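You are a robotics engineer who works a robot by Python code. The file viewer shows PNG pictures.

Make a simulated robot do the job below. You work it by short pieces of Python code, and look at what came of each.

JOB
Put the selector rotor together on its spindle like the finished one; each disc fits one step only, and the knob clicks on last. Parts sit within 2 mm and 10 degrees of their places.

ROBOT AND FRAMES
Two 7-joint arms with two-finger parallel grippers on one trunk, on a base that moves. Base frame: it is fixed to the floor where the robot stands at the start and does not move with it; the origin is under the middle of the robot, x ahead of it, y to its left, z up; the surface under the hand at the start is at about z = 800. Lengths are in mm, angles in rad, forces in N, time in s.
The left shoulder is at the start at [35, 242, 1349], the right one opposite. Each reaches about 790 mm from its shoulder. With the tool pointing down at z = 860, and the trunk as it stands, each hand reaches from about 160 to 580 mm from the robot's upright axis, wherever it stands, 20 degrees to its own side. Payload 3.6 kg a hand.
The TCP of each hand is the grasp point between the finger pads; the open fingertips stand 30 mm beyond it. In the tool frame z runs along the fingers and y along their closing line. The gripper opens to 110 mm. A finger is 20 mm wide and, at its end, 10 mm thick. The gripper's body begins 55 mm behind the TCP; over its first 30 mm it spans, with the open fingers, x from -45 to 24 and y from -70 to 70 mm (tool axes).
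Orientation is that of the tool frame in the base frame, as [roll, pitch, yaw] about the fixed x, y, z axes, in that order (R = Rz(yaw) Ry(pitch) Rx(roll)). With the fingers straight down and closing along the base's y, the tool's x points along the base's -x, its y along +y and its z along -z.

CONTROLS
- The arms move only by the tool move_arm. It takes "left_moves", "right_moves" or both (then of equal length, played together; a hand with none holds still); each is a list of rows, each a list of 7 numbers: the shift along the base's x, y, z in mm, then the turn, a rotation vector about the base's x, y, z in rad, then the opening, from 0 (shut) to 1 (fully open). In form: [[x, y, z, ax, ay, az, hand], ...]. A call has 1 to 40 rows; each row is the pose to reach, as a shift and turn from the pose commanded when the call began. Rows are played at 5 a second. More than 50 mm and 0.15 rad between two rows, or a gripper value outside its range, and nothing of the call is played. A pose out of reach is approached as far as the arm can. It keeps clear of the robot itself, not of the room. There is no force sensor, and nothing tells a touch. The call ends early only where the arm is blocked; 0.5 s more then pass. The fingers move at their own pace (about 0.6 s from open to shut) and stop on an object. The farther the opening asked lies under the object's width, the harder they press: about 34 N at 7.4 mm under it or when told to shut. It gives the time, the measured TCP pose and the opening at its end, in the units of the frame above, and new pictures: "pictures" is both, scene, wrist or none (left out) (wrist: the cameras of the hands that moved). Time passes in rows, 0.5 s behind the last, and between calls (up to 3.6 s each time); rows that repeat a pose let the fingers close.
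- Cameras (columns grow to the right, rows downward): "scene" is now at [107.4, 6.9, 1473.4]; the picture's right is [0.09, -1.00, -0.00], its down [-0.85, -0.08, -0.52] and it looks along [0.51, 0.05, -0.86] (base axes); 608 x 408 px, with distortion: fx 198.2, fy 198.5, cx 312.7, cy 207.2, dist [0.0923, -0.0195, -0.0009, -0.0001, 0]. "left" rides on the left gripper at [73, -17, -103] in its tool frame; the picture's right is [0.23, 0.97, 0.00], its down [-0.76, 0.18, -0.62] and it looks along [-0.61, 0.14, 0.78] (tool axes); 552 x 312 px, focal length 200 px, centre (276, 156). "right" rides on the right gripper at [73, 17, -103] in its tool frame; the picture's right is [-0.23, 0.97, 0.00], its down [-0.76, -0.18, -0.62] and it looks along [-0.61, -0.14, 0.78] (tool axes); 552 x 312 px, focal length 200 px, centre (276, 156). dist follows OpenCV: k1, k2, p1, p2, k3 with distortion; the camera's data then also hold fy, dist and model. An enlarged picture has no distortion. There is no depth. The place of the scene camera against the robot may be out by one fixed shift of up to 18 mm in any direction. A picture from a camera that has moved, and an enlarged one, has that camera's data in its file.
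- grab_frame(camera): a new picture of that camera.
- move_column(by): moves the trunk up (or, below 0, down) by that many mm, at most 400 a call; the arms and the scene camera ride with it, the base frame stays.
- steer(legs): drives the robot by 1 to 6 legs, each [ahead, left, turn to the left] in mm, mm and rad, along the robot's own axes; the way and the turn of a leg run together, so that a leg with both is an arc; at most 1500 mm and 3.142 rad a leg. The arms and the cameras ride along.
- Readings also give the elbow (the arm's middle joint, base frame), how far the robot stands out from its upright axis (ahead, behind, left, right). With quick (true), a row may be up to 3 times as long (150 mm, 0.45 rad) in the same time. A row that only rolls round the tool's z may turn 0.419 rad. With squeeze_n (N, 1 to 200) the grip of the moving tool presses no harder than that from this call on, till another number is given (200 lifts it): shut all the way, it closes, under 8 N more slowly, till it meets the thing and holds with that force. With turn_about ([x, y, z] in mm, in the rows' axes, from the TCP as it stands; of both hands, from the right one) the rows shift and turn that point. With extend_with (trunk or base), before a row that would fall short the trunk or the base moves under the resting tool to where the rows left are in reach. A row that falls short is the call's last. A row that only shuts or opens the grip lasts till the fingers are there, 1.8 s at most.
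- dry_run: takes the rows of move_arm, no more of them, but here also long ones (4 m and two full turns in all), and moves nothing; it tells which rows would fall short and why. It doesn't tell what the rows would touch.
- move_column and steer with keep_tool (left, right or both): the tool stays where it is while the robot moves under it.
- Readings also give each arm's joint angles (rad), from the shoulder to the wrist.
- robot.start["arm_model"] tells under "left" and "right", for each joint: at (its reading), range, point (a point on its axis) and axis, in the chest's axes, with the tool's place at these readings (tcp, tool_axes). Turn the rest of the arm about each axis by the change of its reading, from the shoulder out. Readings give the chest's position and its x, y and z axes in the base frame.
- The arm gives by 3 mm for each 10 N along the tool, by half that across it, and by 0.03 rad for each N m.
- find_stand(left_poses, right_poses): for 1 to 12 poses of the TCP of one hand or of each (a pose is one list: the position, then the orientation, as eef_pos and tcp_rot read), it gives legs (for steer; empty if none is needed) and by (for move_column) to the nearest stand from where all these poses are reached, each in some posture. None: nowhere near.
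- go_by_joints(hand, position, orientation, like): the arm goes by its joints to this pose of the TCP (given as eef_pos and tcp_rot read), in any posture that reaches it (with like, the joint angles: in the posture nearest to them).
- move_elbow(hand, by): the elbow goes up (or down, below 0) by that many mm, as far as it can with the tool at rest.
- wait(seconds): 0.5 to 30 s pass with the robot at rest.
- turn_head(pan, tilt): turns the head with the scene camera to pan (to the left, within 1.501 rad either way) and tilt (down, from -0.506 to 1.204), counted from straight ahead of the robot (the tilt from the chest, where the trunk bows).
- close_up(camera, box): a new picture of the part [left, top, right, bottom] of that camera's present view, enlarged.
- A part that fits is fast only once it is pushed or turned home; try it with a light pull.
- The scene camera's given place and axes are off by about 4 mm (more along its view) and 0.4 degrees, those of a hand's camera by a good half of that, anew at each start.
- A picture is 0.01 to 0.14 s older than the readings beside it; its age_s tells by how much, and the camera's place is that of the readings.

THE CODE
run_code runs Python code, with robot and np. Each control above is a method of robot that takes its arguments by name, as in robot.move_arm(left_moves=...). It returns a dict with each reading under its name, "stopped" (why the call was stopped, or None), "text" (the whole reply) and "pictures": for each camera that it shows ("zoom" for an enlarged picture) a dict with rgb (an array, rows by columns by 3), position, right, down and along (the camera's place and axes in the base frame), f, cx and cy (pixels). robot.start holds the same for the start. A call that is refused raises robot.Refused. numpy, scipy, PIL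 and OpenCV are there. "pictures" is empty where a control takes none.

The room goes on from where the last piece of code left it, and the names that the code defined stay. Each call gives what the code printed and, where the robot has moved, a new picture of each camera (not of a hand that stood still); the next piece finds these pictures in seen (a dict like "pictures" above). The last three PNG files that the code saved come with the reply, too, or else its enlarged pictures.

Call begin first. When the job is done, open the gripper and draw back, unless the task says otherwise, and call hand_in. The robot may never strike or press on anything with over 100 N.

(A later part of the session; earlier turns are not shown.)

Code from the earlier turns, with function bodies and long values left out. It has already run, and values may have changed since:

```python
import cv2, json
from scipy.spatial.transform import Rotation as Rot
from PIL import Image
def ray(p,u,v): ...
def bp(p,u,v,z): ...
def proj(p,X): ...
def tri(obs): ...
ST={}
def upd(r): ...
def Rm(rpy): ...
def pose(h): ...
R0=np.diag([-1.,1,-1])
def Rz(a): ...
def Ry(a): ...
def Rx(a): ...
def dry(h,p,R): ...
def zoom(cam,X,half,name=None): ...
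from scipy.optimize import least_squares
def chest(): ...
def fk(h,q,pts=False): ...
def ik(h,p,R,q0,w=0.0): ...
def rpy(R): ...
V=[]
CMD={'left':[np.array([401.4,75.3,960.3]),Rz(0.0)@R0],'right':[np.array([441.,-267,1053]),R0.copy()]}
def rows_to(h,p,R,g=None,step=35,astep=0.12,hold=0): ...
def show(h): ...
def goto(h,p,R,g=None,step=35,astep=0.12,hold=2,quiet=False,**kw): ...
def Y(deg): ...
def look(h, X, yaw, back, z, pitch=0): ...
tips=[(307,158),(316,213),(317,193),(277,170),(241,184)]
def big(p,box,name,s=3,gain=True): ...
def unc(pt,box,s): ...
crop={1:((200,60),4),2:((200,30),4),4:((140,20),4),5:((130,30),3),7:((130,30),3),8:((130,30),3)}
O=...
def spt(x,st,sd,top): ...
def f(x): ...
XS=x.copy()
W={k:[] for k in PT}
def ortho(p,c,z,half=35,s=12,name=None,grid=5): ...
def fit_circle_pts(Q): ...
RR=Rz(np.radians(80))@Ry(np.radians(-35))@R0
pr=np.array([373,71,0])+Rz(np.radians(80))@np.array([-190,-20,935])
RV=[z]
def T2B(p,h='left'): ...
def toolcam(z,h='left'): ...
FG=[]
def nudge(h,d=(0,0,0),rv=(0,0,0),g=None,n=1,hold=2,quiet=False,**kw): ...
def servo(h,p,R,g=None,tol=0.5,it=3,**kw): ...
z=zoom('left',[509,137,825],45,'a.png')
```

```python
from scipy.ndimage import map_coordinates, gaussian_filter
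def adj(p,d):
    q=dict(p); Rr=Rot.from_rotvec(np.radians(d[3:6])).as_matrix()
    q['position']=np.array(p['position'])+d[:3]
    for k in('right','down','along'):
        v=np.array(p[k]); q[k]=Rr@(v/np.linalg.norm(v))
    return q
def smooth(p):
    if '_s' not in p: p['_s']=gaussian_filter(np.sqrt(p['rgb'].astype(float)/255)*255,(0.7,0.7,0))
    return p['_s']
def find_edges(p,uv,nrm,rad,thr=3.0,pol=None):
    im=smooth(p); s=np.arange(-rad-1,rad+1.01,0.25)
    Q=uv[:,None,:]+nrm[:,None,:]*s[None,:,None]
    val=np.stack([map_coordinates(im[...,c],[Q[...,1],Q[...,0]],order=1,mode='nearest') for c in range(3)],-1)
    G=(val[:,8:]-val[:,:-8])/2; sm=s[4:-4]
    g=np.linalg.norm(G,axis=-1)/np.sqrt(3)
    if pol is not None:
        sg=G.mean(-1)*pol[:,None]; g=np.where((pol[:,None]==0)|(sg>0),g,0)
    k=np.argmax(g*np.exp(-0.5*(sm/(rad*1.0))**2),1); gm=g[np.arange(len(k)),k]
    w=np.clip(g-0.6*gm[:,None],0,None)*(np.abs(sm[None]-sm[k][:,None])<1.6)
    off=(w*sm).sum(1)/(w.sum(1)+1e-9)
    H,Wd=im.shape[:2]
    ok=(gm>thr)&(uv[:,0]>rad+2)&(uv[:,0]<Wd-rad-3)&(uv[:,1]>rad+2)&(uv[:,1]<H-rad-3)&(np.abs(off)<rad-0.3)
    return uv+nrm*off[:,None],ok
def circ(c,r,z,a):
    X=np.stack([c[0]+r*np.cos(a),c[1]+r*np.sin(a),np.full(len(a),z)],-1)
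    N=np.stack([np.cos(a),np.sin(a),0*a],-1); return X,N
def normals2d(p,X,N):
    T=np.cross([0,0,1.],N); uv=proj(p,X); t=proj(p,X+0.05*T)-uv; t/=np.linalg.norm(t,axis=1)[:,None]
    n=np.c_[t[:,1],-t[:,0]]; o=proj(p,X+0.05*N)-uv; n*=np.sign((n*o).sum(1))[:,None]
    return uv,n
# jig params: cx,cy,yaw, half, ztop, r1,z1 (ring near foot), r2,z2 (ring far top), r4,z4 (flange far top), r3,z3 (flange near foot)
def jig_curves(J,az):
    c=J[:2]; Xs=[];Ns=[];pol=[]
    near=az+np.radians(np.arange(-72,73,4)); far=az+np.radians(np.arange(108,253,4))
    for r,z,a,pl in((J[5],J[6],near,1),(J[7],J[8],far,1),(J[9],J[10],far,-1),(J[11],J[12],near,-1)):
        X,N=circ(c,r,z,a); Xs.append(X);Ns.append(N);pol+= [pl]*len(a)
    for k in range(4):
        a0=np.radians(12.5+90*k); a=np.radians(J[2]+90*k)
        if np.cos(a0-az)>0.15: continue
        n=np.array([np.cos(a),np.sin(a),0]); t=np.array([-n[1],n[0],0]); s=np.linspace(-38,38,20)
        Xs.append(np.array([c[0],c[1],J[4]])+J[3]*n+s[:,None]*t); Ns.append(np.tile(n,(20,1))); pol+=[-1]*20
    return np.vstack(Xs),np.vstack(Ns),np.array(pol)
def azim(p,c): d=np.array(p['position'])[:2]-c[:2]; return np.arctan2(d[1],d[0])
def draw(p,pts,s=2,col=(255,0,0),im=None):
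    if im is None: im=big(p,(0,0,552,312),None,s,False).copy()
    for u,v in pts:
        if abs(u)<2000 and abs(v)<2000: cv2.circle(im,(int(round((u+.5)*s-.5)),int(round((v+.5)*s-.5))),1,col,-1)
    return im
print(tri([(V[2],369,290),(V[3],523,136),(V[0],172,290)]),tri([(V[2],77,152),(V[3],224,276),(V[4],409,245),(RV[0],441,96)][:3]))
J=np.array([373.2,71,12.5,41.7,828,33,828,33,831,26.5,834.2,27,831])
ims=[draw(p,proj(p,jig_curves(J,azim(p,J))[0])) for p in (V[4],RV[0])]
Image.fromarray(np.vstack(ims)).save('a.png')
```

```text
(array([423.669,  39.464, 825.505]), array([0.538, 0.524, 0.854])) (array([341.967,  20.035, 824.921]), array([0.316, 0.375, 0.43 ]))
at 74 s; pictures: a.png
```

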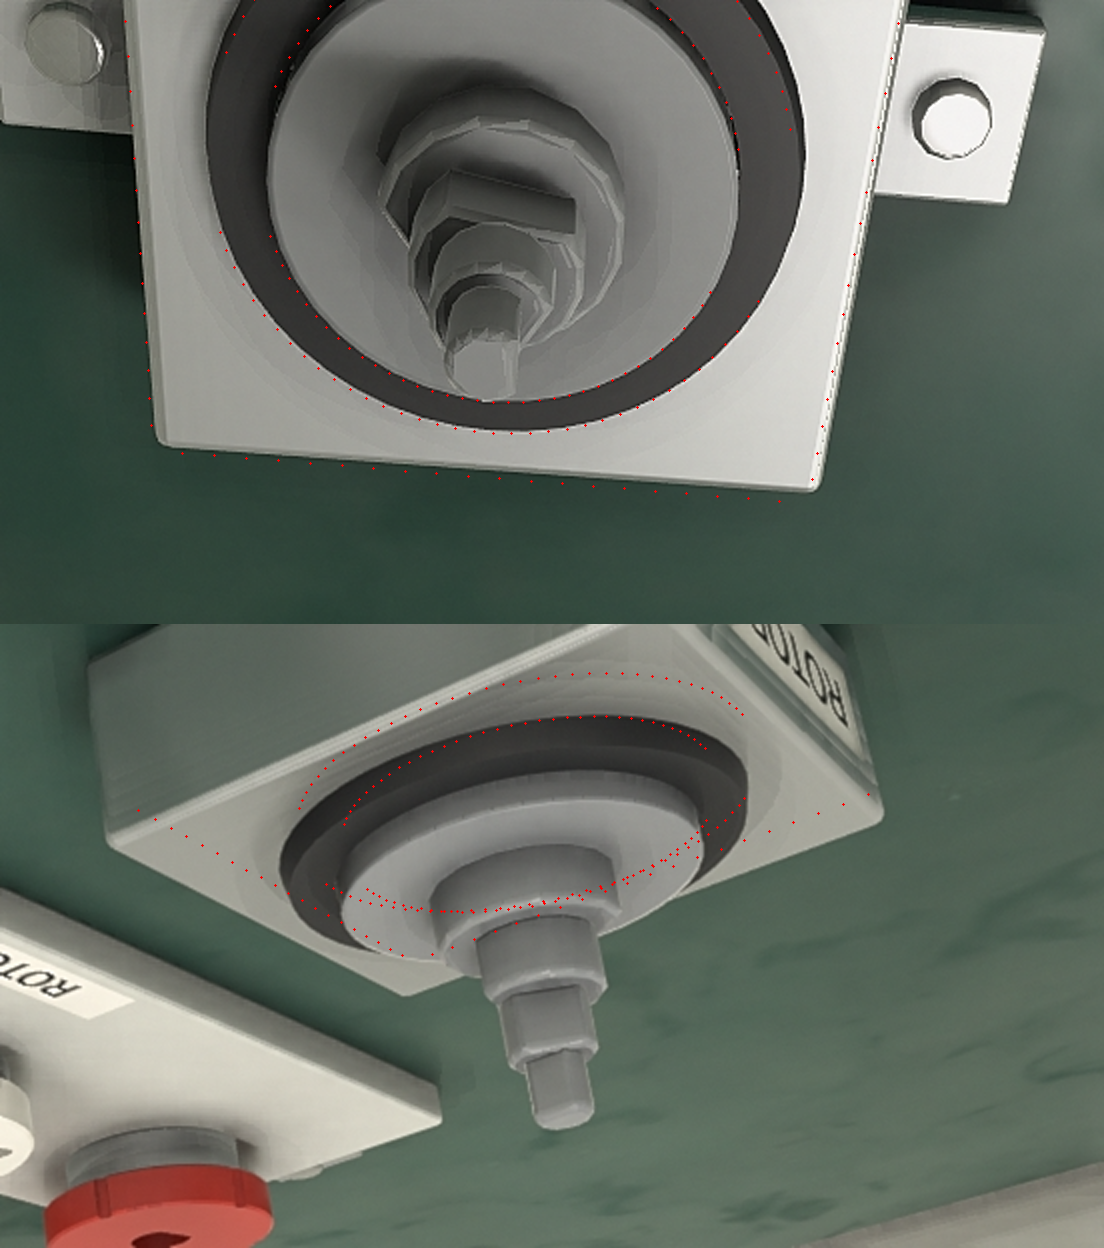

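```python
J=np.array([373.2,71,13,41.7,825.3,33,825.3,33,830,26.5,834.2,27,830])
VS=V[:]; D=np.zeros((len(VS),6)); AZ=[azim(p,J) for p in VS]
RD=np.array([0,0,-8.,0,0,0])
tipobs={i:tips[i] for i in range(5)}
for rad in (9,6,3,2):
    E=[]
    for p,d,az in zip(VS,D,AZ):
        X,N,pol=jig_curves(J,az); uv,n=normals2d(adj(p,d),X,N); t,ok=find_edges(p,uv,n,rad,pol=pol); E.append((t,n,ok))
    def f(x):
        J_=x[:13]; D_=x[13:13+6*len(VS)].reshape(-1,6); xs=np.r_[J_[:2],x[13+6*len(VS):]]; o=[]
        for p,d,az,(t,n,ok) in zip(VS,D_,AZ,E):
            X,_,_=jig_curves(J_,az); o.append((((proj(adj(p,d),X)-t)*n).sum(1))[ok]/0.5)
        for v,st,sd,top,px in O:
            o.append((proj(adj(VS[v],D_[v]),spt(xs,st,sd,top))-unc(px,*crop[v]))/0.4)
        for v in tipobs: o.append((proj(adj(VS[v],D_[v]),[J_[0],J_[1],xs[22]])-tipobs[v])/3)
        o.append((D_/[0.7,0.7,0.7,.2,.2,.2]).ravel()); o.append([(J_[6]-J_[4])/0.5,(J_[12]-J_[8])/0.5])
        return np.concatenate(o)
    s=least_squares(f,np.r_[J,D.ravel(),XS[2:22],870.7],loss='soft_l1',max_nfev=25)
    J=s.x[:13]; D=s.x[13:13+6*len(VS)].reshape(-1,6); XS=np.r_[J[:2],s.x[13+6*len(VS):]]
    print(rad,np.median(np.abs(s.fun)),J)
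print(D.round(2)); print(XS[2:22].reshape(4,5),XS[22])
```

```text
9 0.4113849435759469 [372.635  70.237  12.904  42.541 826.441  34.155 827.27   33.341 831.306  26.065 836.056  26.139 835.882]
6 0.36717755336322666 [372.872  70.283  12.912  42.531 826.812  34.13  827.996  33.297 831.743  26.03  836.481  26.147 836.385]
3 0.3520767848557539 [372.906  70.245  12.903  42.525 826.879  34.124 828.073  33.286 831.807  26.029 836.521  26.138 836.42 ]
2 0.2964369737764237 [373.114  70.331  12.862  42.565 826.63   34.158 827.756  33.319 831.516  26.062 836.219  26.161 836.146]
[[-0.02 -0.36  0.46 -0.15 -0.11  0.03]
 [-1.08  0.01  0.93 -0.16 -0.29  0.06]
 [ 0.14 -1.02 -0.45 -0.13  0.02 -0.1 ]
 [ 0.21  0.31 -0.19 -0.35  0.17 -0.04]
 [-0.26  0.5   1.02 -0.33  0.04 -0.19]
 [-0.76  0.5  -0.51 -0.03  0.03 -0.01]
 [ 0.56  0.17 -0.19 -0.33  0.23 -0.04]
 [ 0.01 -1.62 -0.91 -0.09 -0.18  0.03]
 [ 1.04  0.31  0.19  0.07  0.    0.01]]
[[ 836.536    7.551   13.612   45.515  137.534]
 [ 845.213    7.721    9.336   45.781    2.5  ]
 [ 854.065    7.786    6.36    47.109 -107.655]
 [ 863.093    7.86     3.968   45.633  -77.868]] 871.4040413281593
at 74 s; pictures: none, as the robot has not moved
```

```python
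def corner(k):
    a=np.radians(J[2]+45+90*k); return np.array([J[0]+(J[3]-0.3)*2**.5*np.cos(a),J[1]+(J[3]-0.3)*2**.5*np.sin(a),J[4]])
def reg(p,d0=None,rads=(10,5,3,2),mask=None,pri=(2,2,2,.25,.25,.25),extra=None,dp=None):
    d=np.zeros(6) if d0 is None else np.array(d0,float); az=azim(p,J)
    dp=d.copy() if dp is None else dp
    X,N,pol=jig_curves(J,az)
    for rad in rads:
        q=adj(p,d); uv,n=normals2d(q,X,N); t,ok=find_edges(p,uv,n,rad,pol=pol)
        if mask is not None: ok&=mask(q,X,uv)
        def f(x):
            q=adj(p,x); o=[(((proj(q,X)-t)*n).sum(1))[ok]/0.5,(x-dp)/np.array(pri)]
            if extra: o+=[(proj(q,A)-np.array(b))/1.0 for A,b in extra]
            return np.concatenate(o)
        s=least_squares(f,d,loss='cauchy'); d=s.x
    return d,np.median(np.abs(s.fun[:ok.sum()]))*0.5,ok.sum(),t[ok]
ex=[(corner(3),(53,108)),(corner(1),(441,96)),(corner(0),(203,185)),([J[0],J[1],XS[22]],(281,245))]
s=least_squares(lambda x:np.r_[np.concatenate([proj(adj(RV[0],x),A)-b for A,b in ex]),x/[5,5,5,.4,.4,.4]],np.zeros(6)); print(s.x,s.fun)
RD,e,n,t=reg(RV[0],s.x,rads=(4,2),extra=ex); print(RD,e,n)
def spindle_pts(XS):
    o=[]
    for st in range(4):
        z0,h,r,al,th=XS[2+5*st:7+5*st]
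        a=np.radians(np.linspace(th+al,th+360-al,24))
        for z in(z0,z0+h):
            X,_=circ(XS[:2],r,z,a); o.append(X); o.append(np.linspace(X[0],X[-1],8))
    return np.vstack(o)
q=adj(RV[0],RD)
im=draw(RV[0],proj(q,jig_curves(J,azim(q,J))[0])); im=draw(RV[0],proj(q,spindle_pts(XS)),col=(0,255,255),im=im)
Image.fromarray(im[::-1,::-1]).save('a.png')
```

```text
[-4.447 -3.007 -3.009 -0.265  0.207 -0.289] [ 0.114 -0.066  0.178  0.313 -0.777 -0.342  0.391  0.008 -0.889 -0.601 -0.602 -0.663  0.518 -0.722]
[-4.43  -2.086 -1.873 -0.473  0.492 -0.422] 0.49667088987948443 150
at 74 s; pictures: a.png
```

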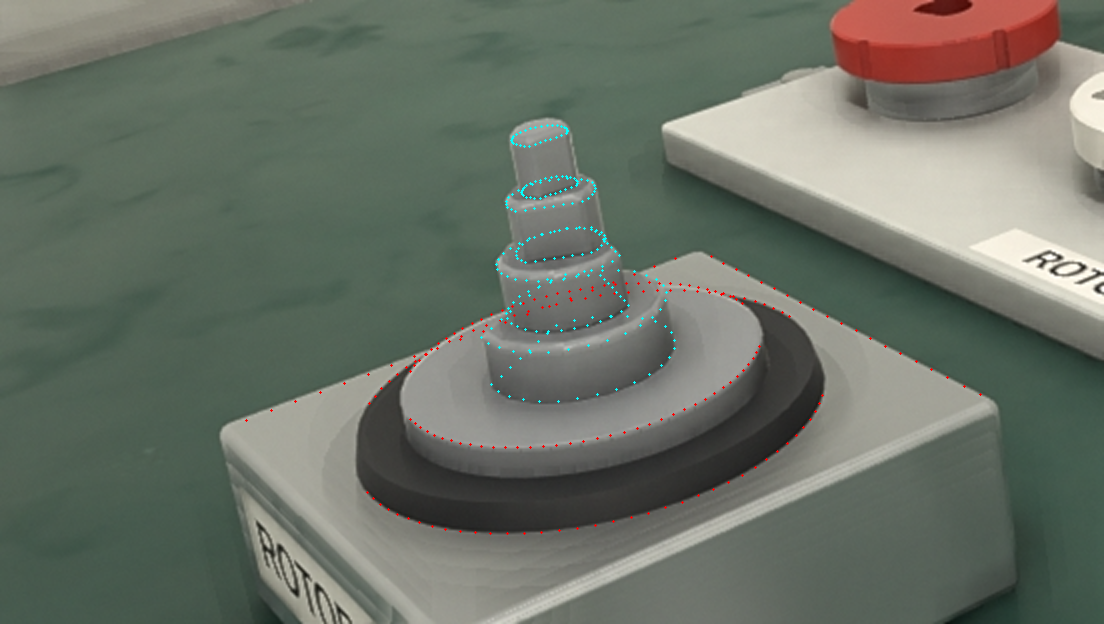

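```python
# shape: Ro(far top silhouette), zo, Rb(near foot), zb, hole r, half angle, mark radius pos, mark r
SH={'white':np.array([26,-0.6,26,-9,14.1,45.5,18.8,2.4]),'blue':np.array([26,-0.6,26,-9,9.9,45.5,18.8,2.4]),'red':np.array([26,-0.6,26,-9,6.9,45.5,18.8,2.4])}
def disc_local(kind,S,azl,foot=True):
    Xs=[];Ns=[]
    for r,z,a in ((S[0],S[1],azl+np.radians(np.arange(104,257,4))),(S[2],S[3],azl+np.radians(np.arange(-68,69,4))))[:2 if foot else 1]:
        X,N=circ((0,0),r,z,a); Xs.append(X);Ns.append(N)
    a=np.radians(np.linspace(S[5],360-S[5],13)); Pn=np.c_[S[4]*np.cos(a),S[4]*np.sin(a),0*a]
    for i in range(13):
        A,B=Pn[i],Pn[(i+1)%13]; ts=np.array([.3,.7]) if i<12 else np.linspace(.1,.9,14)
        t=(B-A)/np.linalg.norm(B-A); Xs.append(A+ts[:,None]*(B-A)); Ns.append(np.tile([t[1],-t[0],0],(len(ts),1)))
    for k in range(5 if kind=='white' else 1):
        b=np.radians(180+72*k); X,N=circ(S[6]*np.array([np.cos(b),np.sin(b)]),S[7],0,np.radians(np.arange(0,360,36))); Xs.append(X);Ns.append(N)
    return np.vstack(Xs),np.vstack(Ns)
def place(x,X,N=None):
    R=Rot.from_rotvec(np.radians([x[4],x[5],0])).as_matrix()@Rz(np.radians(x[3]))
    return (X@R.T+x[:3]) if N is None else (X@R.T+x[:3],N@R.T)
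DP={'white':np.array([509,137,824.8,-103.2,0,0]),'blue':np.array([543.5,-9.5,824.6,-106.5,0,0]),'red':np.array([492,223,826.3,203.6,0,0])}
ims=[]
for k in SH:
    vs_=W[k]; x=DP[k].copy(); S=SH[k].copy(); Dd=np.zeros((len(vs_),6))
    azs=[azim(p,x)-np.radians(x[3]) for p in vs_]
    for rad in (9,6,3,2):
        E=[]
        for p,d,az in zip(vs_,Dd,azs):
            X,N=place(x,*disc_local(k,S,az)); uv,n=normals2d(adj(p,d),X,N); t,ok=find_edges(p,uv,n,rad); E.append((t,n,ok))
        def f(y):
            x_=np.r_[y[:4],0,0]; S_=y[4:12]; D_=y[12:].reshape(-1,6); o=[]
            for p,d,az,(t,n,ok) in zip(vs_,D_,azs,E):
                X=place(x_,disc_local(k,S_,az)[0]); o.append((((proj(adj(p,d),X)-t)*n).sum(1))[ok]/0.5)
            o.append((D_/[0.7,0.7,0.7,.2,.2,.2]).ravel()); o.append([(S_[0]-26)/0.02,(S_[0]-S_[2])/0.1])
            return np.concatenate(o)
        s=least_squares(f,np.r_[x[:4],S,Dd.ravel()],loss='soft_l1',max_nfev=30)
        x=np.r_[s.x[:4],0,0]; S=s.x[4:12]; Dd=s.x[12:].reshape(-1,6)
    print(k,x,S,np.median(np.abs(s.fun)));print(Dd.round(2))
    DP[k]=x; SH[k]=S
    ims.append(draw(vs_[1],proj(adj(vs_[1],Dd[1]),place(x,disc_local(k,S,azs[1])[0])),col=(0,255,0))[:,280:830])
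Image.fromarray(np.hstack(ims)).save('a.png')
```

```text
white [ 509.734  135.991  820.97  -103.593    0.       0.   ] [25.996 -0.877 25.99  -8.634 14.321 45.343 19.22   2.501] 0.18360254014336197
[[-1.62 -1.04 -0.18  0.03 -0.07 -0.03]
 [ 0.65  0.91  1.4   0.01 -0.15  0.03]
 [ 0.17  0.03 -0.6   0.21 -0.26  0.04]]
blue [ 543.94   -10.717  820.317 -106.713    0.       0.   ] [25.998 -0.826 25.958 -8.75   9.944 45.05  19.223  2.496] 0.15277754068614824
[[-0.31 -0.65  0.18 -0.24  0.2  -0.06]
 [ 0.31  0.65 -0.18  0.12 -0.04  0.06]]
red [492.839 221.569 820.841 203.654   0.      0.   ] [25.997 -0.858 25.961 -8.702  6.924 44.601 19.209  2.495] 0.22857736908360404
[[-0.29 -0.87 -0.26 -0.3   0.3  -0.06]
 [ 0.29  0.87  0.26  0.1  -0.12  0.05]]
at 74 s; pictures: a.png
```

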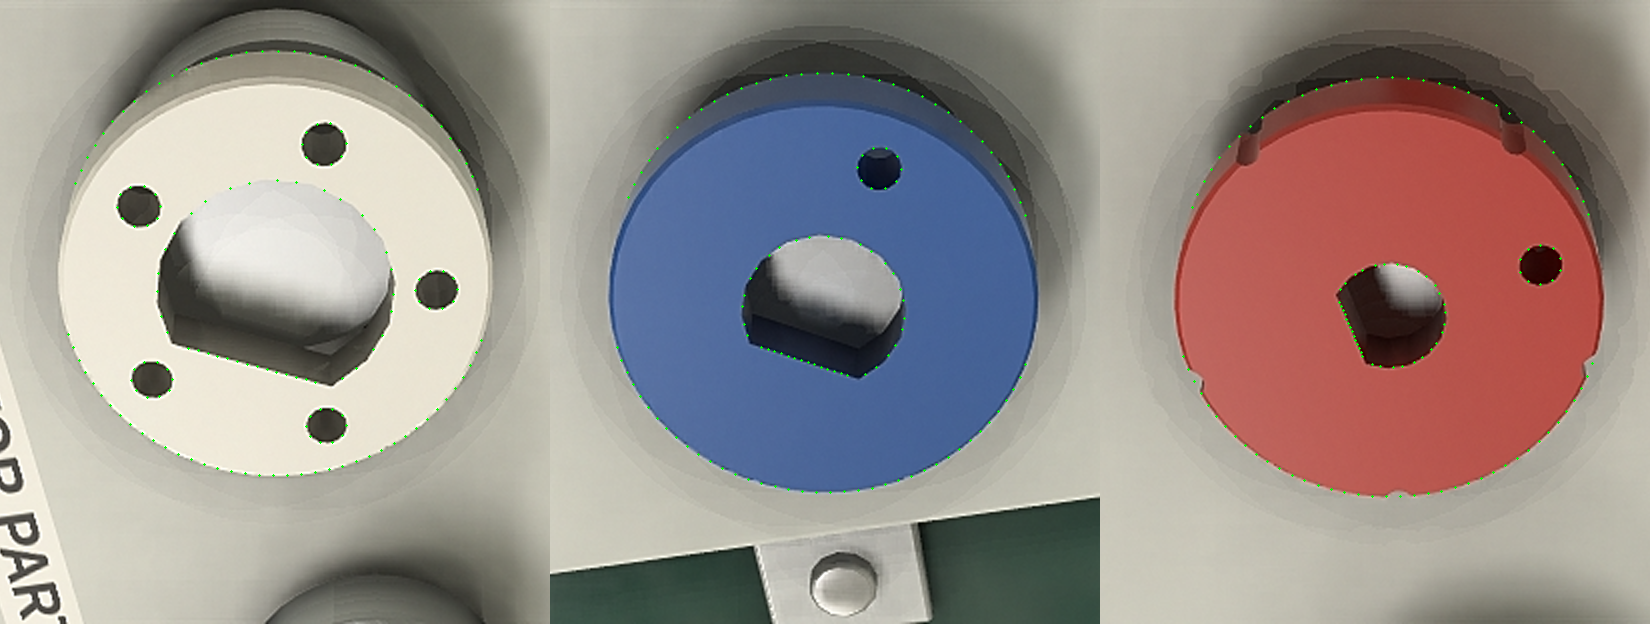

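```python
def upright(p,c,half=(45,30),s=12,name=None):
    # resample onto a plane through c, square to the line of sight, z up
    c=np.array(c,float); a=c-p['position']; a/=np.linalg.norm(a); r=np.cross(a,[0,0,1.]); r/=np.linalg.norm(r); dn=np.cross(a,r)
    dist=np.linalg.norm(c-p['position']); Wd,H=int(2*half[0]*s),int(2*half[1]*s)
    q={'position':p['position'],'right':r,'down':dn,'along':a,'f':dist*s,'cx':Wd/2,'cy':H/2}
    u,v=np.meshgrid(np.arange(Wd),np.arange(H))
    Xg=c+((u-Wd/2)/s)[...,None]*r+((v-H/2)/s)[...,None]*dn
    uv=proj(p,Xg).astype(np.float32); q['rgb']=cv2.remap(p['rgb'],uv[...,0],uv[...,1],cv2.INTER_CUBIC)
    if name: Image.fromarray(q['rgb']).save(name)
    return q
def dots(q,X,col,im=None):
    im=q['rgb'].copy() if im is None else im
    for u,v in proj(q,X): cv2.circle(im,(int(round(u)),int(round(v))),1,col,-1)
    return im
CAMT={'position':np.array([73.3,-17.1,-103.0]),'right':np.array([0.2265,0.974,0]),'along':np.array([-0.607,0.1412,0.782])}
CAMT['along']/=np.linalg.norm(CAMT['along']); CAMT['right']-=CAMT['along']*(CAMT['right']@CAMT['along']); CAMT['right']/=np.linalg.norm(CAMT['right']); CAMT['down']=np.cross(CAMT['along'],CAMT['right'])
def fit_disc(p,k,x0,rads=(12,8,4,2),tilt=0.3,mask=None,foot=True):
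    x=np.array(x0,float); az=azim(p,x)-np.radians(x[3]); L,NL=disc_local(k,SH[k],az,foot)
    for rad in rads:
        X,N=place(x,L,NL); uv,n=normals2d(p,X,N); t,ok=find_edges(p,uv,n,rad)
        if mask is not None: ok&=mask(uv)
        s=least_squares(lambda y:np.r_[(((proj(p,place(y,L))-t)*n).sum(1))[ok]/0.5,y[4:]/tilt],x,loss='cauchy' if rad<9 else 'soft_l1'); x=s.x
    return x,np.median(np.abs(s.fun[:ok.sum()]))*0.5,proj(p,place(x,L))
def tipbox(gap):
    o=[]
    for sy in(-1,1):
        o.append(np.linspace([-10,sy*gap/2,30],[10,sy*gap/2,30],8)); o.append(np.linspace([10,sy*gap/2,30],[10,sy*(gap/2+10),30],5));o.append(np.linspace([-10,sy*gap/2,30],[-10,sy*(gap/2+10),30],5))
    return np.vstack(o)
goto('left',[509.3,136.6,862],Y(-77))
z=zoom('left',[509,137,825],48); x,e,uv=fit_disc(z,'white',DP['white']); print(x,e)
Image.fromarray(draw(z,uv,col=(0,255,0))).save('a.png')
zr=zoom('right',[509,137,835],27); q=upright(adj(zr,RD),[509,137,828],(55,30),10)
im=dots(q,T2B(tipbox(68)),(255,0,0))
for zz,col in((825,(0,255,255)),(821,(255,0,255))): im=dots(q,circ((509.3,136.6),25.5,zz,np.radians(np.arange(0,360,8)))[0],col,im)
Image.fromarray(im).save('b.png')
```

```text
left pos [507.5 133.7 861.6] err [-1.8 -2.9 -0.4] rot err [-0.22 -0.08  0.02] gap 68.0 J [1.173, 0.784, -1.358, 1.491, 1.726, -1.66, -0.141] elb [272.1, 294.7, 1115.3] chest [40.9, -145.2, 1228.2] stopped None
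[ 509.686  134.995  823.068 -103.545   -0.14     0.183] 0.10847623085992666
at 74 s; pictures: scene, left, a.png, b.png
```

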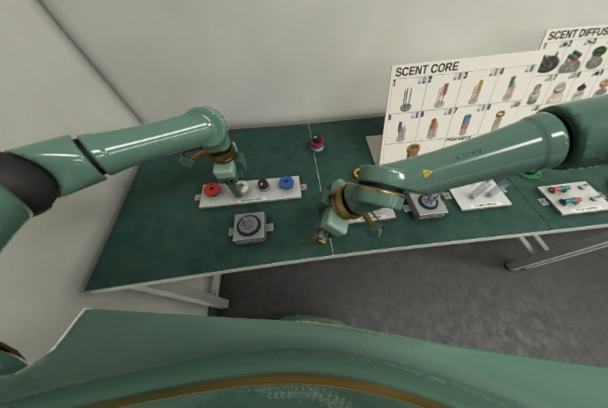

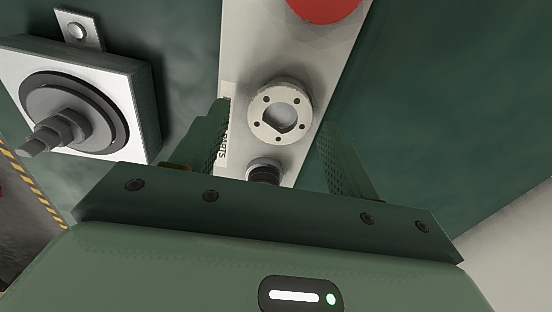

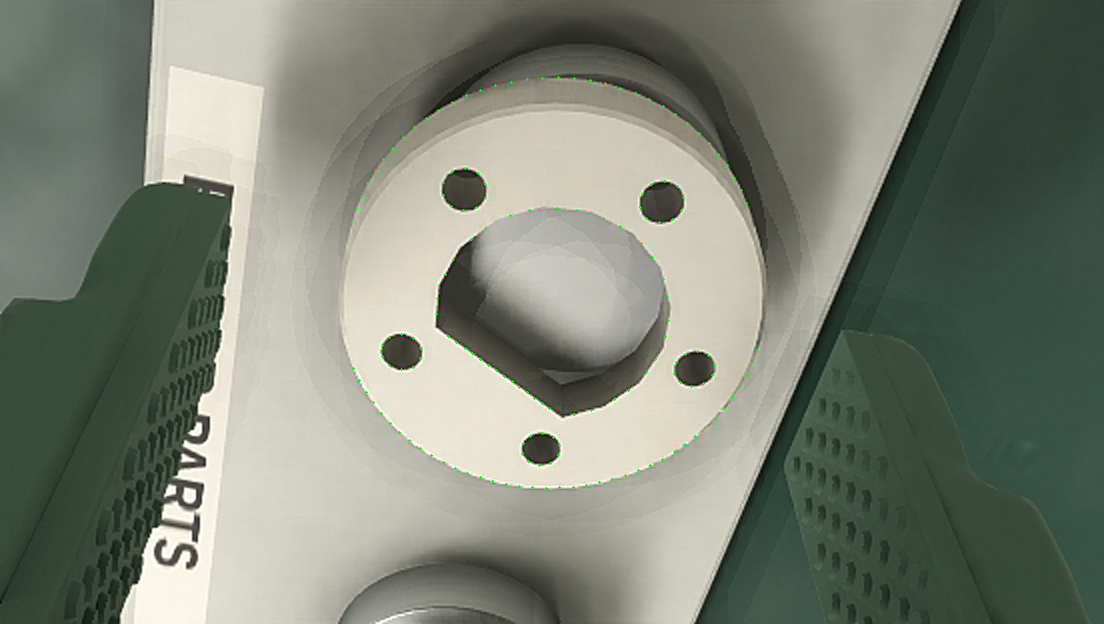

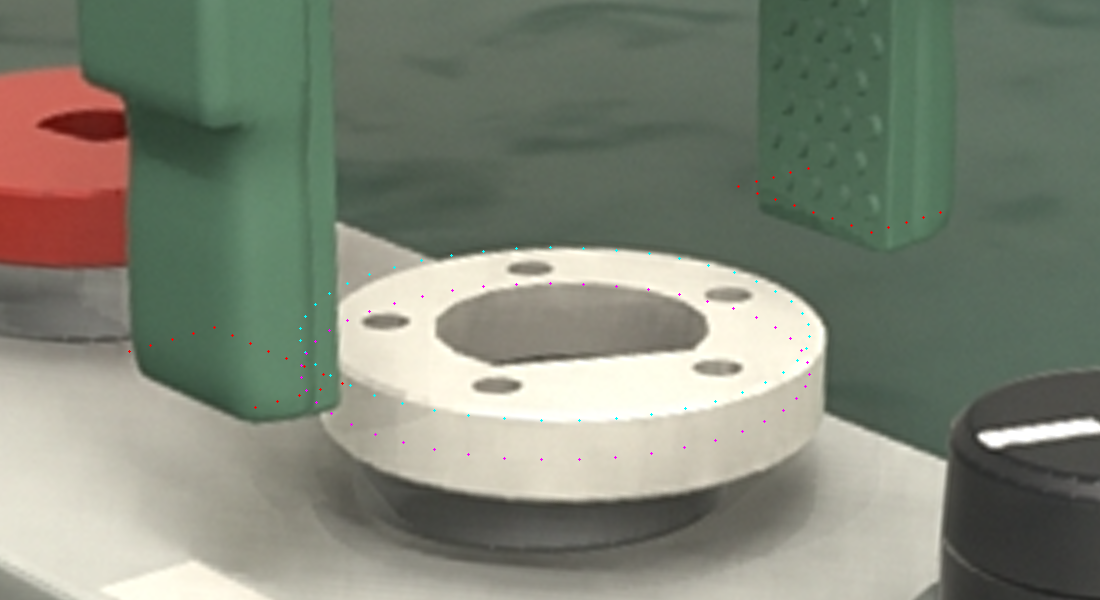

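```python
def tcam(z):
    d=dict(z); d.update(CAMT); return d
obs=[(0,10,-1,0,(219,89)),(0,10,1,0,(903,236)),(0,-10,1,0,(836,400)),(0,10,-1,1,(184,81)),(0,10,1,1,(938,243)),
(1,10,-1,0,(364,55)),(1,10,1,0,(801,151)),(1,-10,1,0,(722,392)),(1,10,-1,1,(316,43)),(1,10,1,1,(849,157)),
(2,10,-1,1,(556,94)),(2,10,1,1,(641,111))]
def f(x):
    o=[]
    for i,sx,sy,outer,px in obs:
        g,t=FG[i]; X=np.array([sx*x[5]/10,sy*(g/2+x[3]+outer*x[4]),30])+x[:3]
        o+=list(proj(tcam(t),X)-unc(px,(0,0),2))
    return o
s=least_squares(f,[0,0,0,0,3,10]); print(s.x,s.fun.round(1))
TIP=s.x.copy()
for k in SH:
    SH[k]=SH[k]*np.where(np.arange(8)==5,1,25/26)
def disc_in_tool(z,k,xw,**kw):
    # start guess from a world pose; tool frame flipped so that z is up: use frame U = tool @ R0
    q=ucam(z); P_,R_=pose('left'); U=R_@R0.T
    yaw=np.degrees(np.arctan2(U[1,0],U[0,0]))
    x0=np.r_[U.T@(xw[:3]-P_),xw[3]-yaw,0,0]
    return fit_disc(q,k,x0,**kw)
def ucam(z):
    d=dict(z)
    d['position']=R0@(CAMT['position']-TIP[:3])
    for k in('right','down','along'): d[k]=R0@CAMT[k]
    return d
x,e,uv=disc_in_tool(z,'white',np.array([509,137,826,-103.5,0,0])); print('in hand frame',x,e)
```

```text
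[ 3.19  -0.725 -4.669  0.269  3.012 10.034] [-1.8 -1.3  2.7 -0.3  0.5  0.7 -1.1 -0.9 -0.2 -0.7  1.9  0.5 -0.1 -0.9 -1.4 -0.8  3.2  1.6 -2.9  0.6 -3.  -0.5  2.2  1.3]
in hand frame [  0.067   3.038 -38.29  -26.793  -0.286   0.052] 0.10285413728053387
at 74 s; pictures: none, as the robot has not moved
```

```python
obs=obs[:10]
s=least_squares(f,[0,0,0,0,3,10]); print(s.x,s.fun.round(1))
TIP=s.x.copy()
x,e,uv=disc_in_tool(z,'white',np.array([509,137,826,-103.5,0,0])); print('in hand frame',x,e)
def Umat(): return CMD['left'][1]@R0.T
d=Umat()@np.array([x[0],x[1],0]); print(d)
nudge('left',d+[0,0,-8])
def side(c,half=(55,30),s=10,name='b.png',h=27):
    zr=zoom('right',c,h); return upright(adj(zr,RD),c,half,s,name),zr
z=zoom('left',T2B([0,0,30]),50); x,e,uv=disc_in_tool(z,'white',np.array([509,137,826,-103.5,0,0])); print('in hand frame',x,e)
Image.fromarray(draw(z,uv,col=(0,255,0))).save('a.png')
q,zr=side([509,137,828])
```

```text
[ 1.169 -0.265 -0.983  0.877  3.35  10.305] [ 0.  -0.8  0.9 -0.6 -1.   0.3 -0.6 -0.7 -0.8 -0.7  0.4  0.4  1.  -0.5 -0.3 -0.6 -0.1  1.1 -0.1  1.4]
in hand frame [ -1.953   2.578 -34.603 -26.792  -0.282   0.054] 0.10236264293546429
[2.072 2.483 0.   ]
left pos [511.5 137.4 853.2] err [ 0.1 -1.7 -0.8] rot err [-0.23 -0.02  0.02] gap 68.0 J [1.159, 0.771, -1.354, 1.454, 1.712, -1.639, -0.173] elb [274.7, 292.3, 1109.5] chest [41.1, -145.2, 1228.2] stopped None
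in hand frame [  0.393  -1.468 -25.698 -26.752  -0.165   0.073] 0.10898196127081072
at 75 s; pictures: scene, left, a.png, b.png
```

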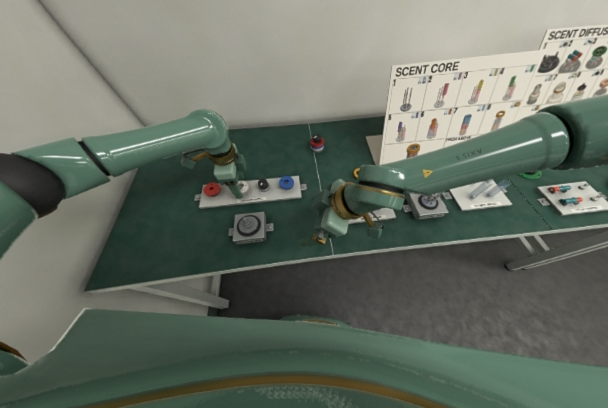

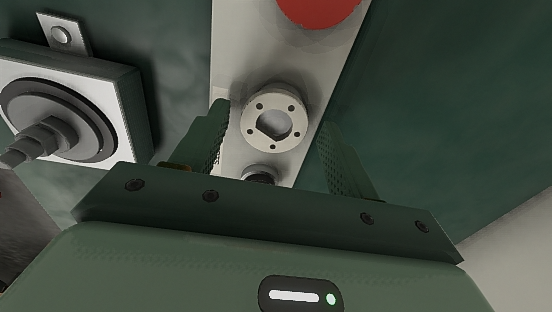

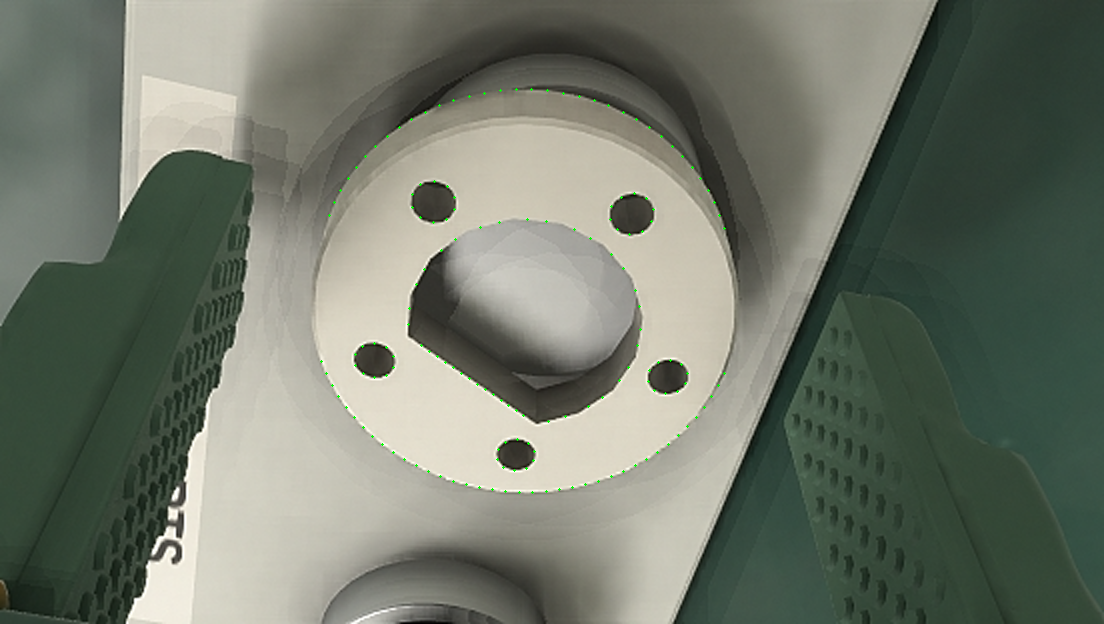

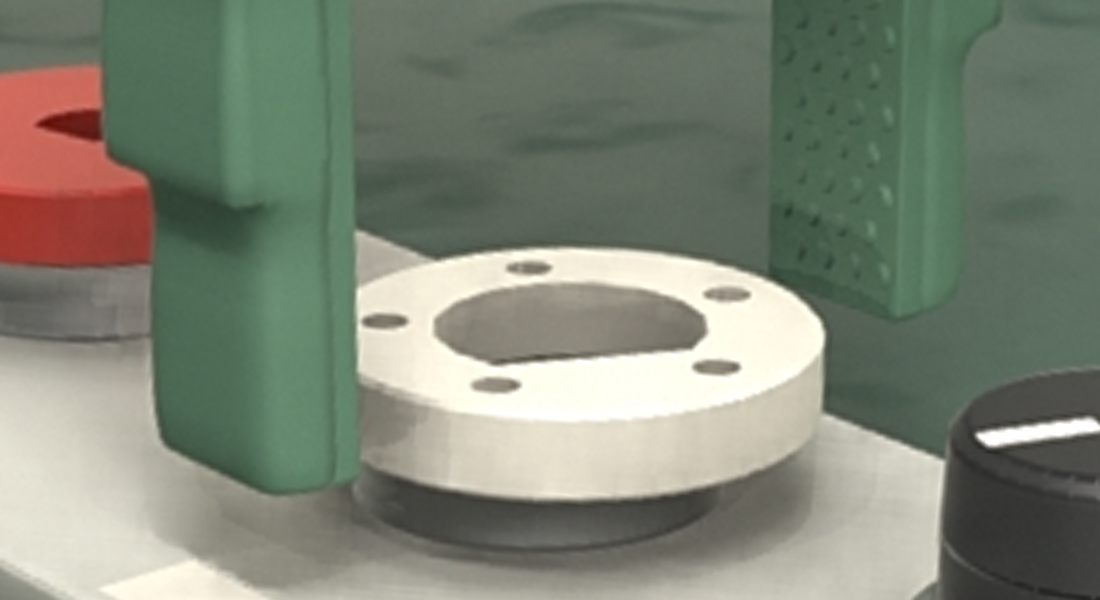

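```python
def inhand(k,xw=None,x0=None,name='a.png',**kw):
    z=zoom('left',T2B([0,0,30]),50)
    if x0 is None: x,e,uv=disc_in_tool(z,k,xw,**kw)
    else: x,e,uv=fit_disc(ucam(z),k,x0,**kw)
    print(k,'in hand frame',x.round(2),round(e,2))
    if name: Image.fromarray(draw(z,uv,col=(0,255,0))).save(name)
    return x
for i in range(3):
    d=Umat()@np.array([x[0],x[1],x[2]+22.7])
    if np.abs(d).max()<0.6: break
    nudge('left',d*(1 if i==0 else 0.8)); x=inhand('white',x0=np.r_[0,0,-22.7,x[3],0,0])
```

```text
left pos [508.3 137.3 850.2] err [-1.7 -1.1 -0.8] rot err [-0.22 -0.08  0.02] gap 68.0 J [1.152, 0.77, -1.356, 1.457, 1.702, -1.632, -0.171] elb [274.6, 291.1, 1109.0] chest [41.2, -145.1, 1228.2] stopped None
white in hand frame [ -0.45   0.41 -22.53 -26.74  -0.23   0.08] 0.12
at 76 s; pictures: scene, left, a.png
```

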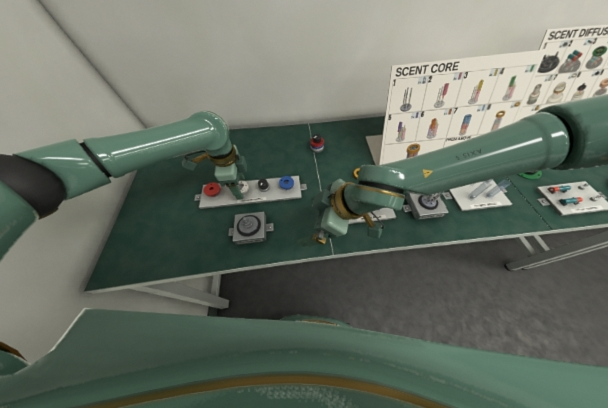

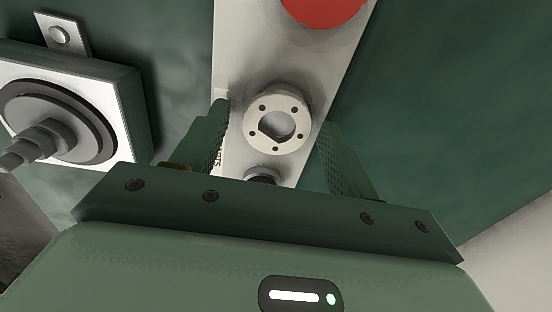

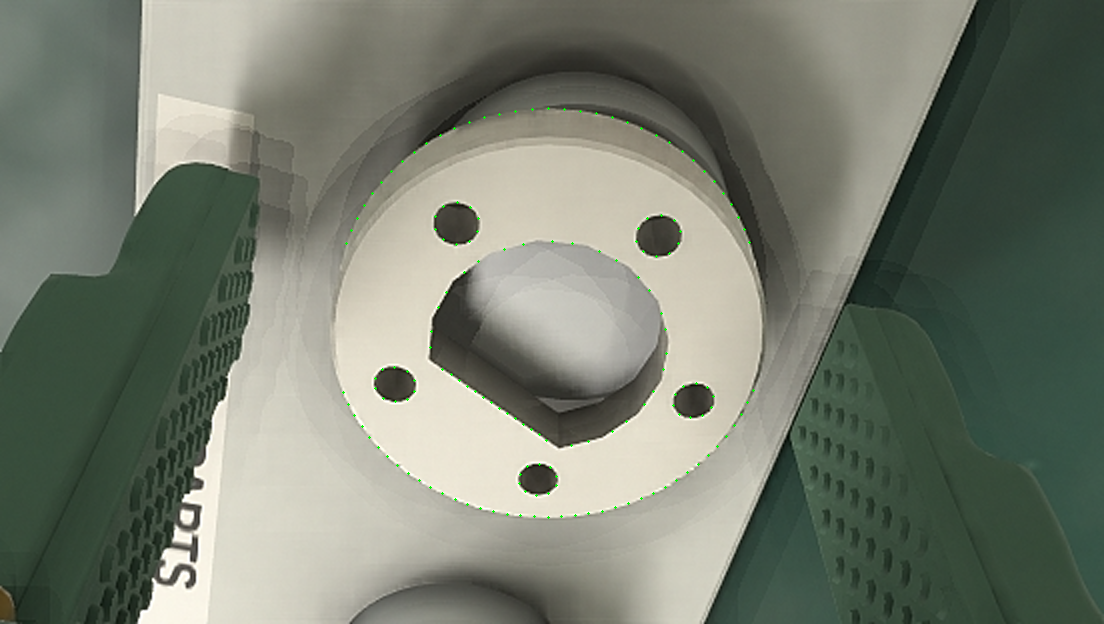

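```python
nudge('left',g=0.5,hold=2)
nudge('left',g=0.0,hold=8,squeeze_n=7)
nudge('left',g=0.0,hold=4,squeeze_n=20)
x=inhand('white',x0=x,tilt=3)
q,zr=side([509,137,828])
```

```text
left pos [508.8 137.3 850.7] err [-1.2 -1.1 -0.3] rot err [-0.23 -0.02  0.02] gap 55.1 J [1.154, 0.768, -1.356, 1.456, 1.703, -1.634, -0.171] elb [274.6, 290.4, 1109.7] chest [41.1, -145.2, 1228.2] stopped None
left pos [510.7 136.8 849.9] err [ 0.7 -1.6 -1.1] rot err [-0.23 -0.02  0.02] gap 49.4 J [1.152, 0.768, -1.354, 1.452, 1.703, -1.634, -0.173] elb [273.4, 290.2, 1107.9] chest [41.1, -145.2, 1228.2] stopped None
left pos [510.4 136.8 849.9] err [ 0.4 -1.6 -1.1] rot err [-0.23 -0.02  0.02] gap 48.9 J [1.152, 0.768, -1.354, 1.454, 1.703, -1.634, -0.173] elb [273.4, 290.2, 1107.9] chest [41.1, -145.2, 1228.2] stopped None
white in hand frame [ -0.47  -0.09 -22.53 -26.8   -0.25   0.02] 0.11
at 81 s; pictures: scene, left, a.png, b.png
```

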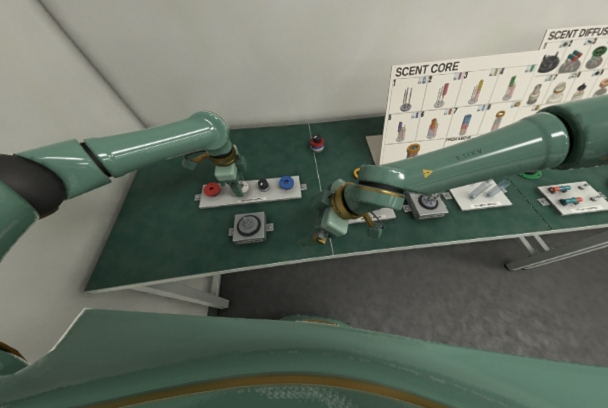

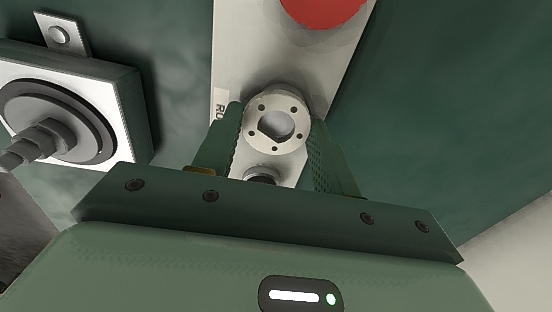

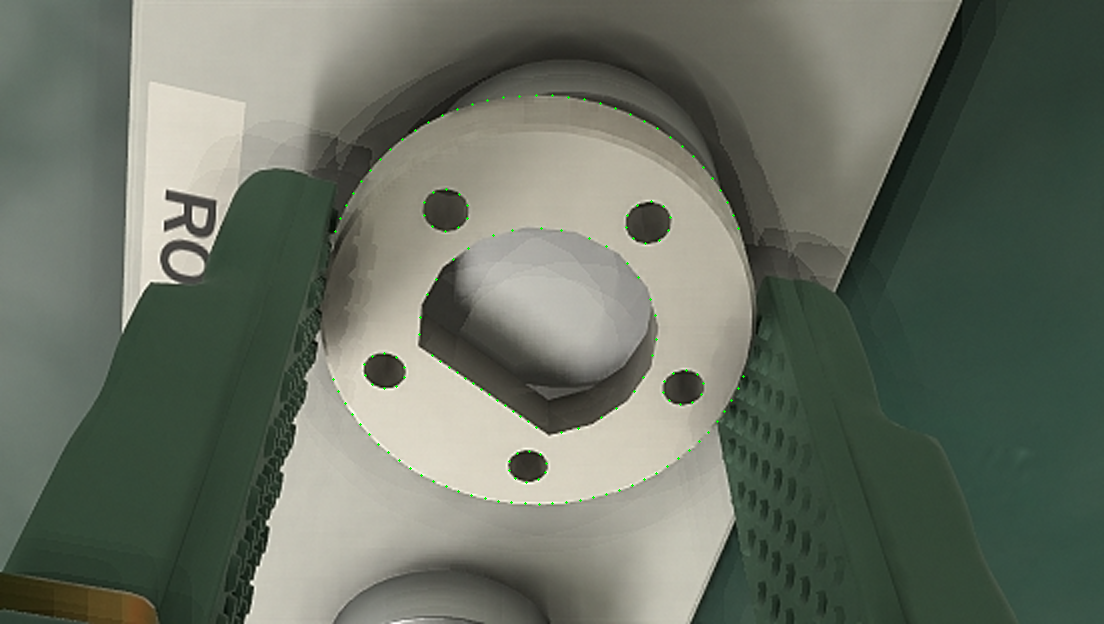

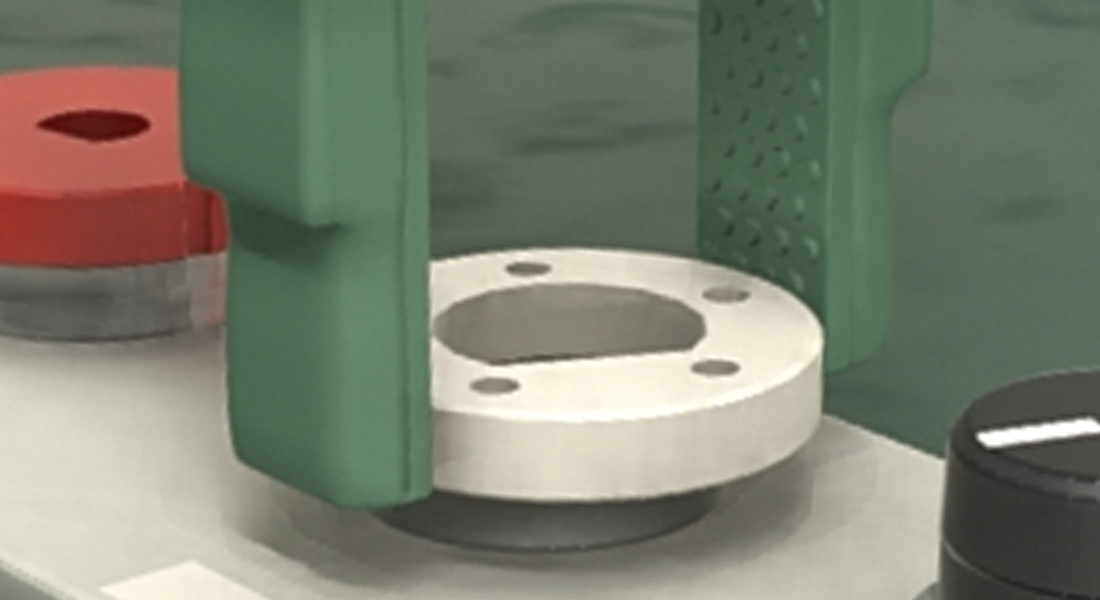

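```python
nudge('left',[0,0,15],n=3,hold=1)
goto('left',[505,135,935],Y(-77))
x=inhand('white',x0=x,tilt=3,name=None)
goto('left',[373.1,70.3,930],Y(-195.7),step=25,astep=0.1)
goto('left',[373.1,70.3,915],Y(-195.7),step=8)
x=inhand('white',x0=x,tilt=3)
q,zr=side([373,70.3,860],(55,45),10,h=32)
```

```text
left pos [508.6 137.3 864.7] err [-1.4 -1.1 -1.3] rot err [-0.23 -0.02  0.02] gap 48.9 J [1.176, 0.785, -1.353, 1.487, 1.735, -1.669, -0.145] elb [274.3, 296.2, 1111.7] chest [41.1, -145.2, 1228.2] stopped None
left pos [503.6 134.8 935.1] err [-1.4 -0.2  0.1] rot err [-0.2   0.11  0.19] gap 48.9 J [1.319, 0.852, -1.377, 1.623, 1.899, -1.81, -0.017] elb [272.8, 309.3, 1153.3] chest [40.9, -146.4, 1229.0] stopped None
white in hand frame [ -0.45  -0.08 -22.5  -26.79  -0.22   0.04] 0.12
left pos [372.9  68.  929.4] err [-0.2 -2.3 -0.6] rot err [ 0.22  0.24 -0.11] gap 0.2 J [1.14, 0.918, -1.326, 2.169, 1.829, -1.946, -1.576] elb [245.6, 328.0, 1123.0] chest [40.6, -146.4, 1229.0] stopped None
left pos [374.1  67.9 912.8] err [ 1.  -2.4 -2.2] rot err [0.17 0.25 0.06] gap 0.2 J [1.098, 0.913, -1.326, 2.145, 1.775, -1.915, -1.609] elb [241.5, 322.0, 1116.3] chest [40.6, -146.4, 1229.0] stopped None
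white in hand frame [  0.5    0.75 -26.09 -24.97  -1.53   3.57] 0.6
at 88 s; pictures: scene, left, a.png, b.png
```

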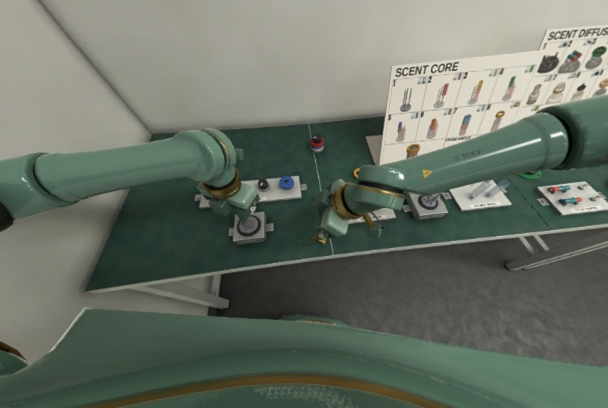

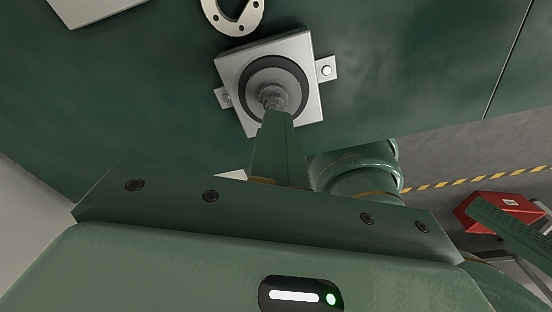

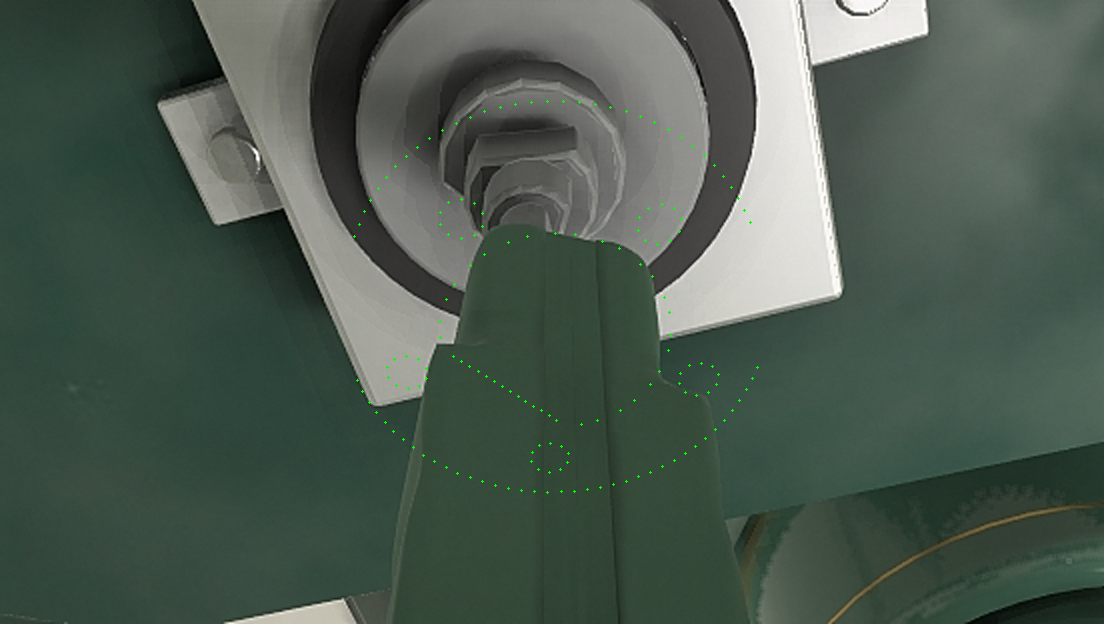

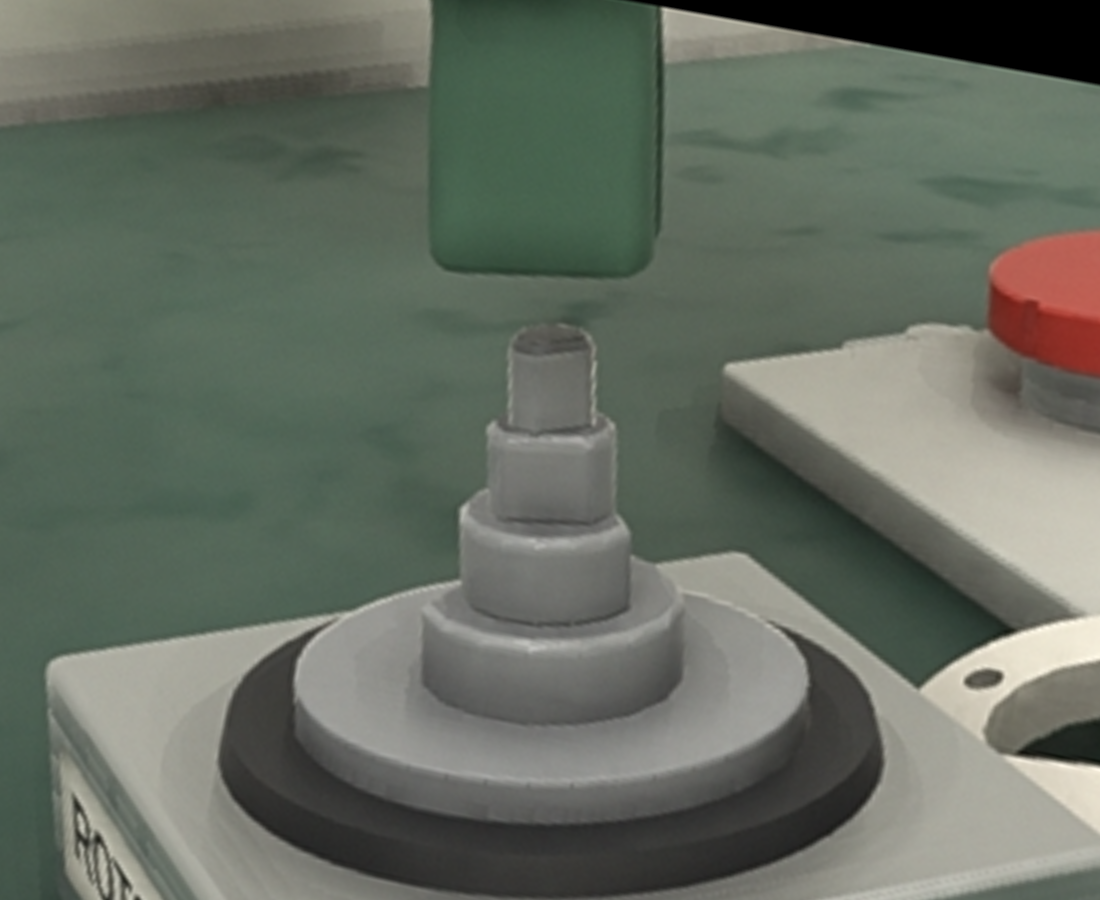

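```python
goto('left',[373.1,70.3,935],Y(-195.7),g=0.62)
goto('left',[440,110,930],Y(-90))
z=zoom('left',[440,100,808],45,'a.png'); Wd_=[z]
q,zr=side([440,100,810],(60,40),9,h=30)
```

```text
left pos [372.9  67.4 933.6] err [-0.2 -2.9 -1.4] rot err [0.09 0.21 0.12] gap 67.9 J [1.152, 0.923, -1.326, 2.182, 1.845, -1.951, -1.564] elb [244.8, 328.5, 1129.2] chest [40.6, -146.4, 1229.0] stopped None
left pos [439.5 109.7 928.6] err [-0.5 -0.3 -1.4] rot err [-0.    0.21  0.24] gap 67.9 J [1.274, 0.934, -1.407, 1.911, 1.857, -1.806, -0.033] elb [254.2, 328.6, 1147.9] chest [40.7, -146.6, 1229.0] stopped None
at 93 s; pictures: scene, left, a.png, b.png
```

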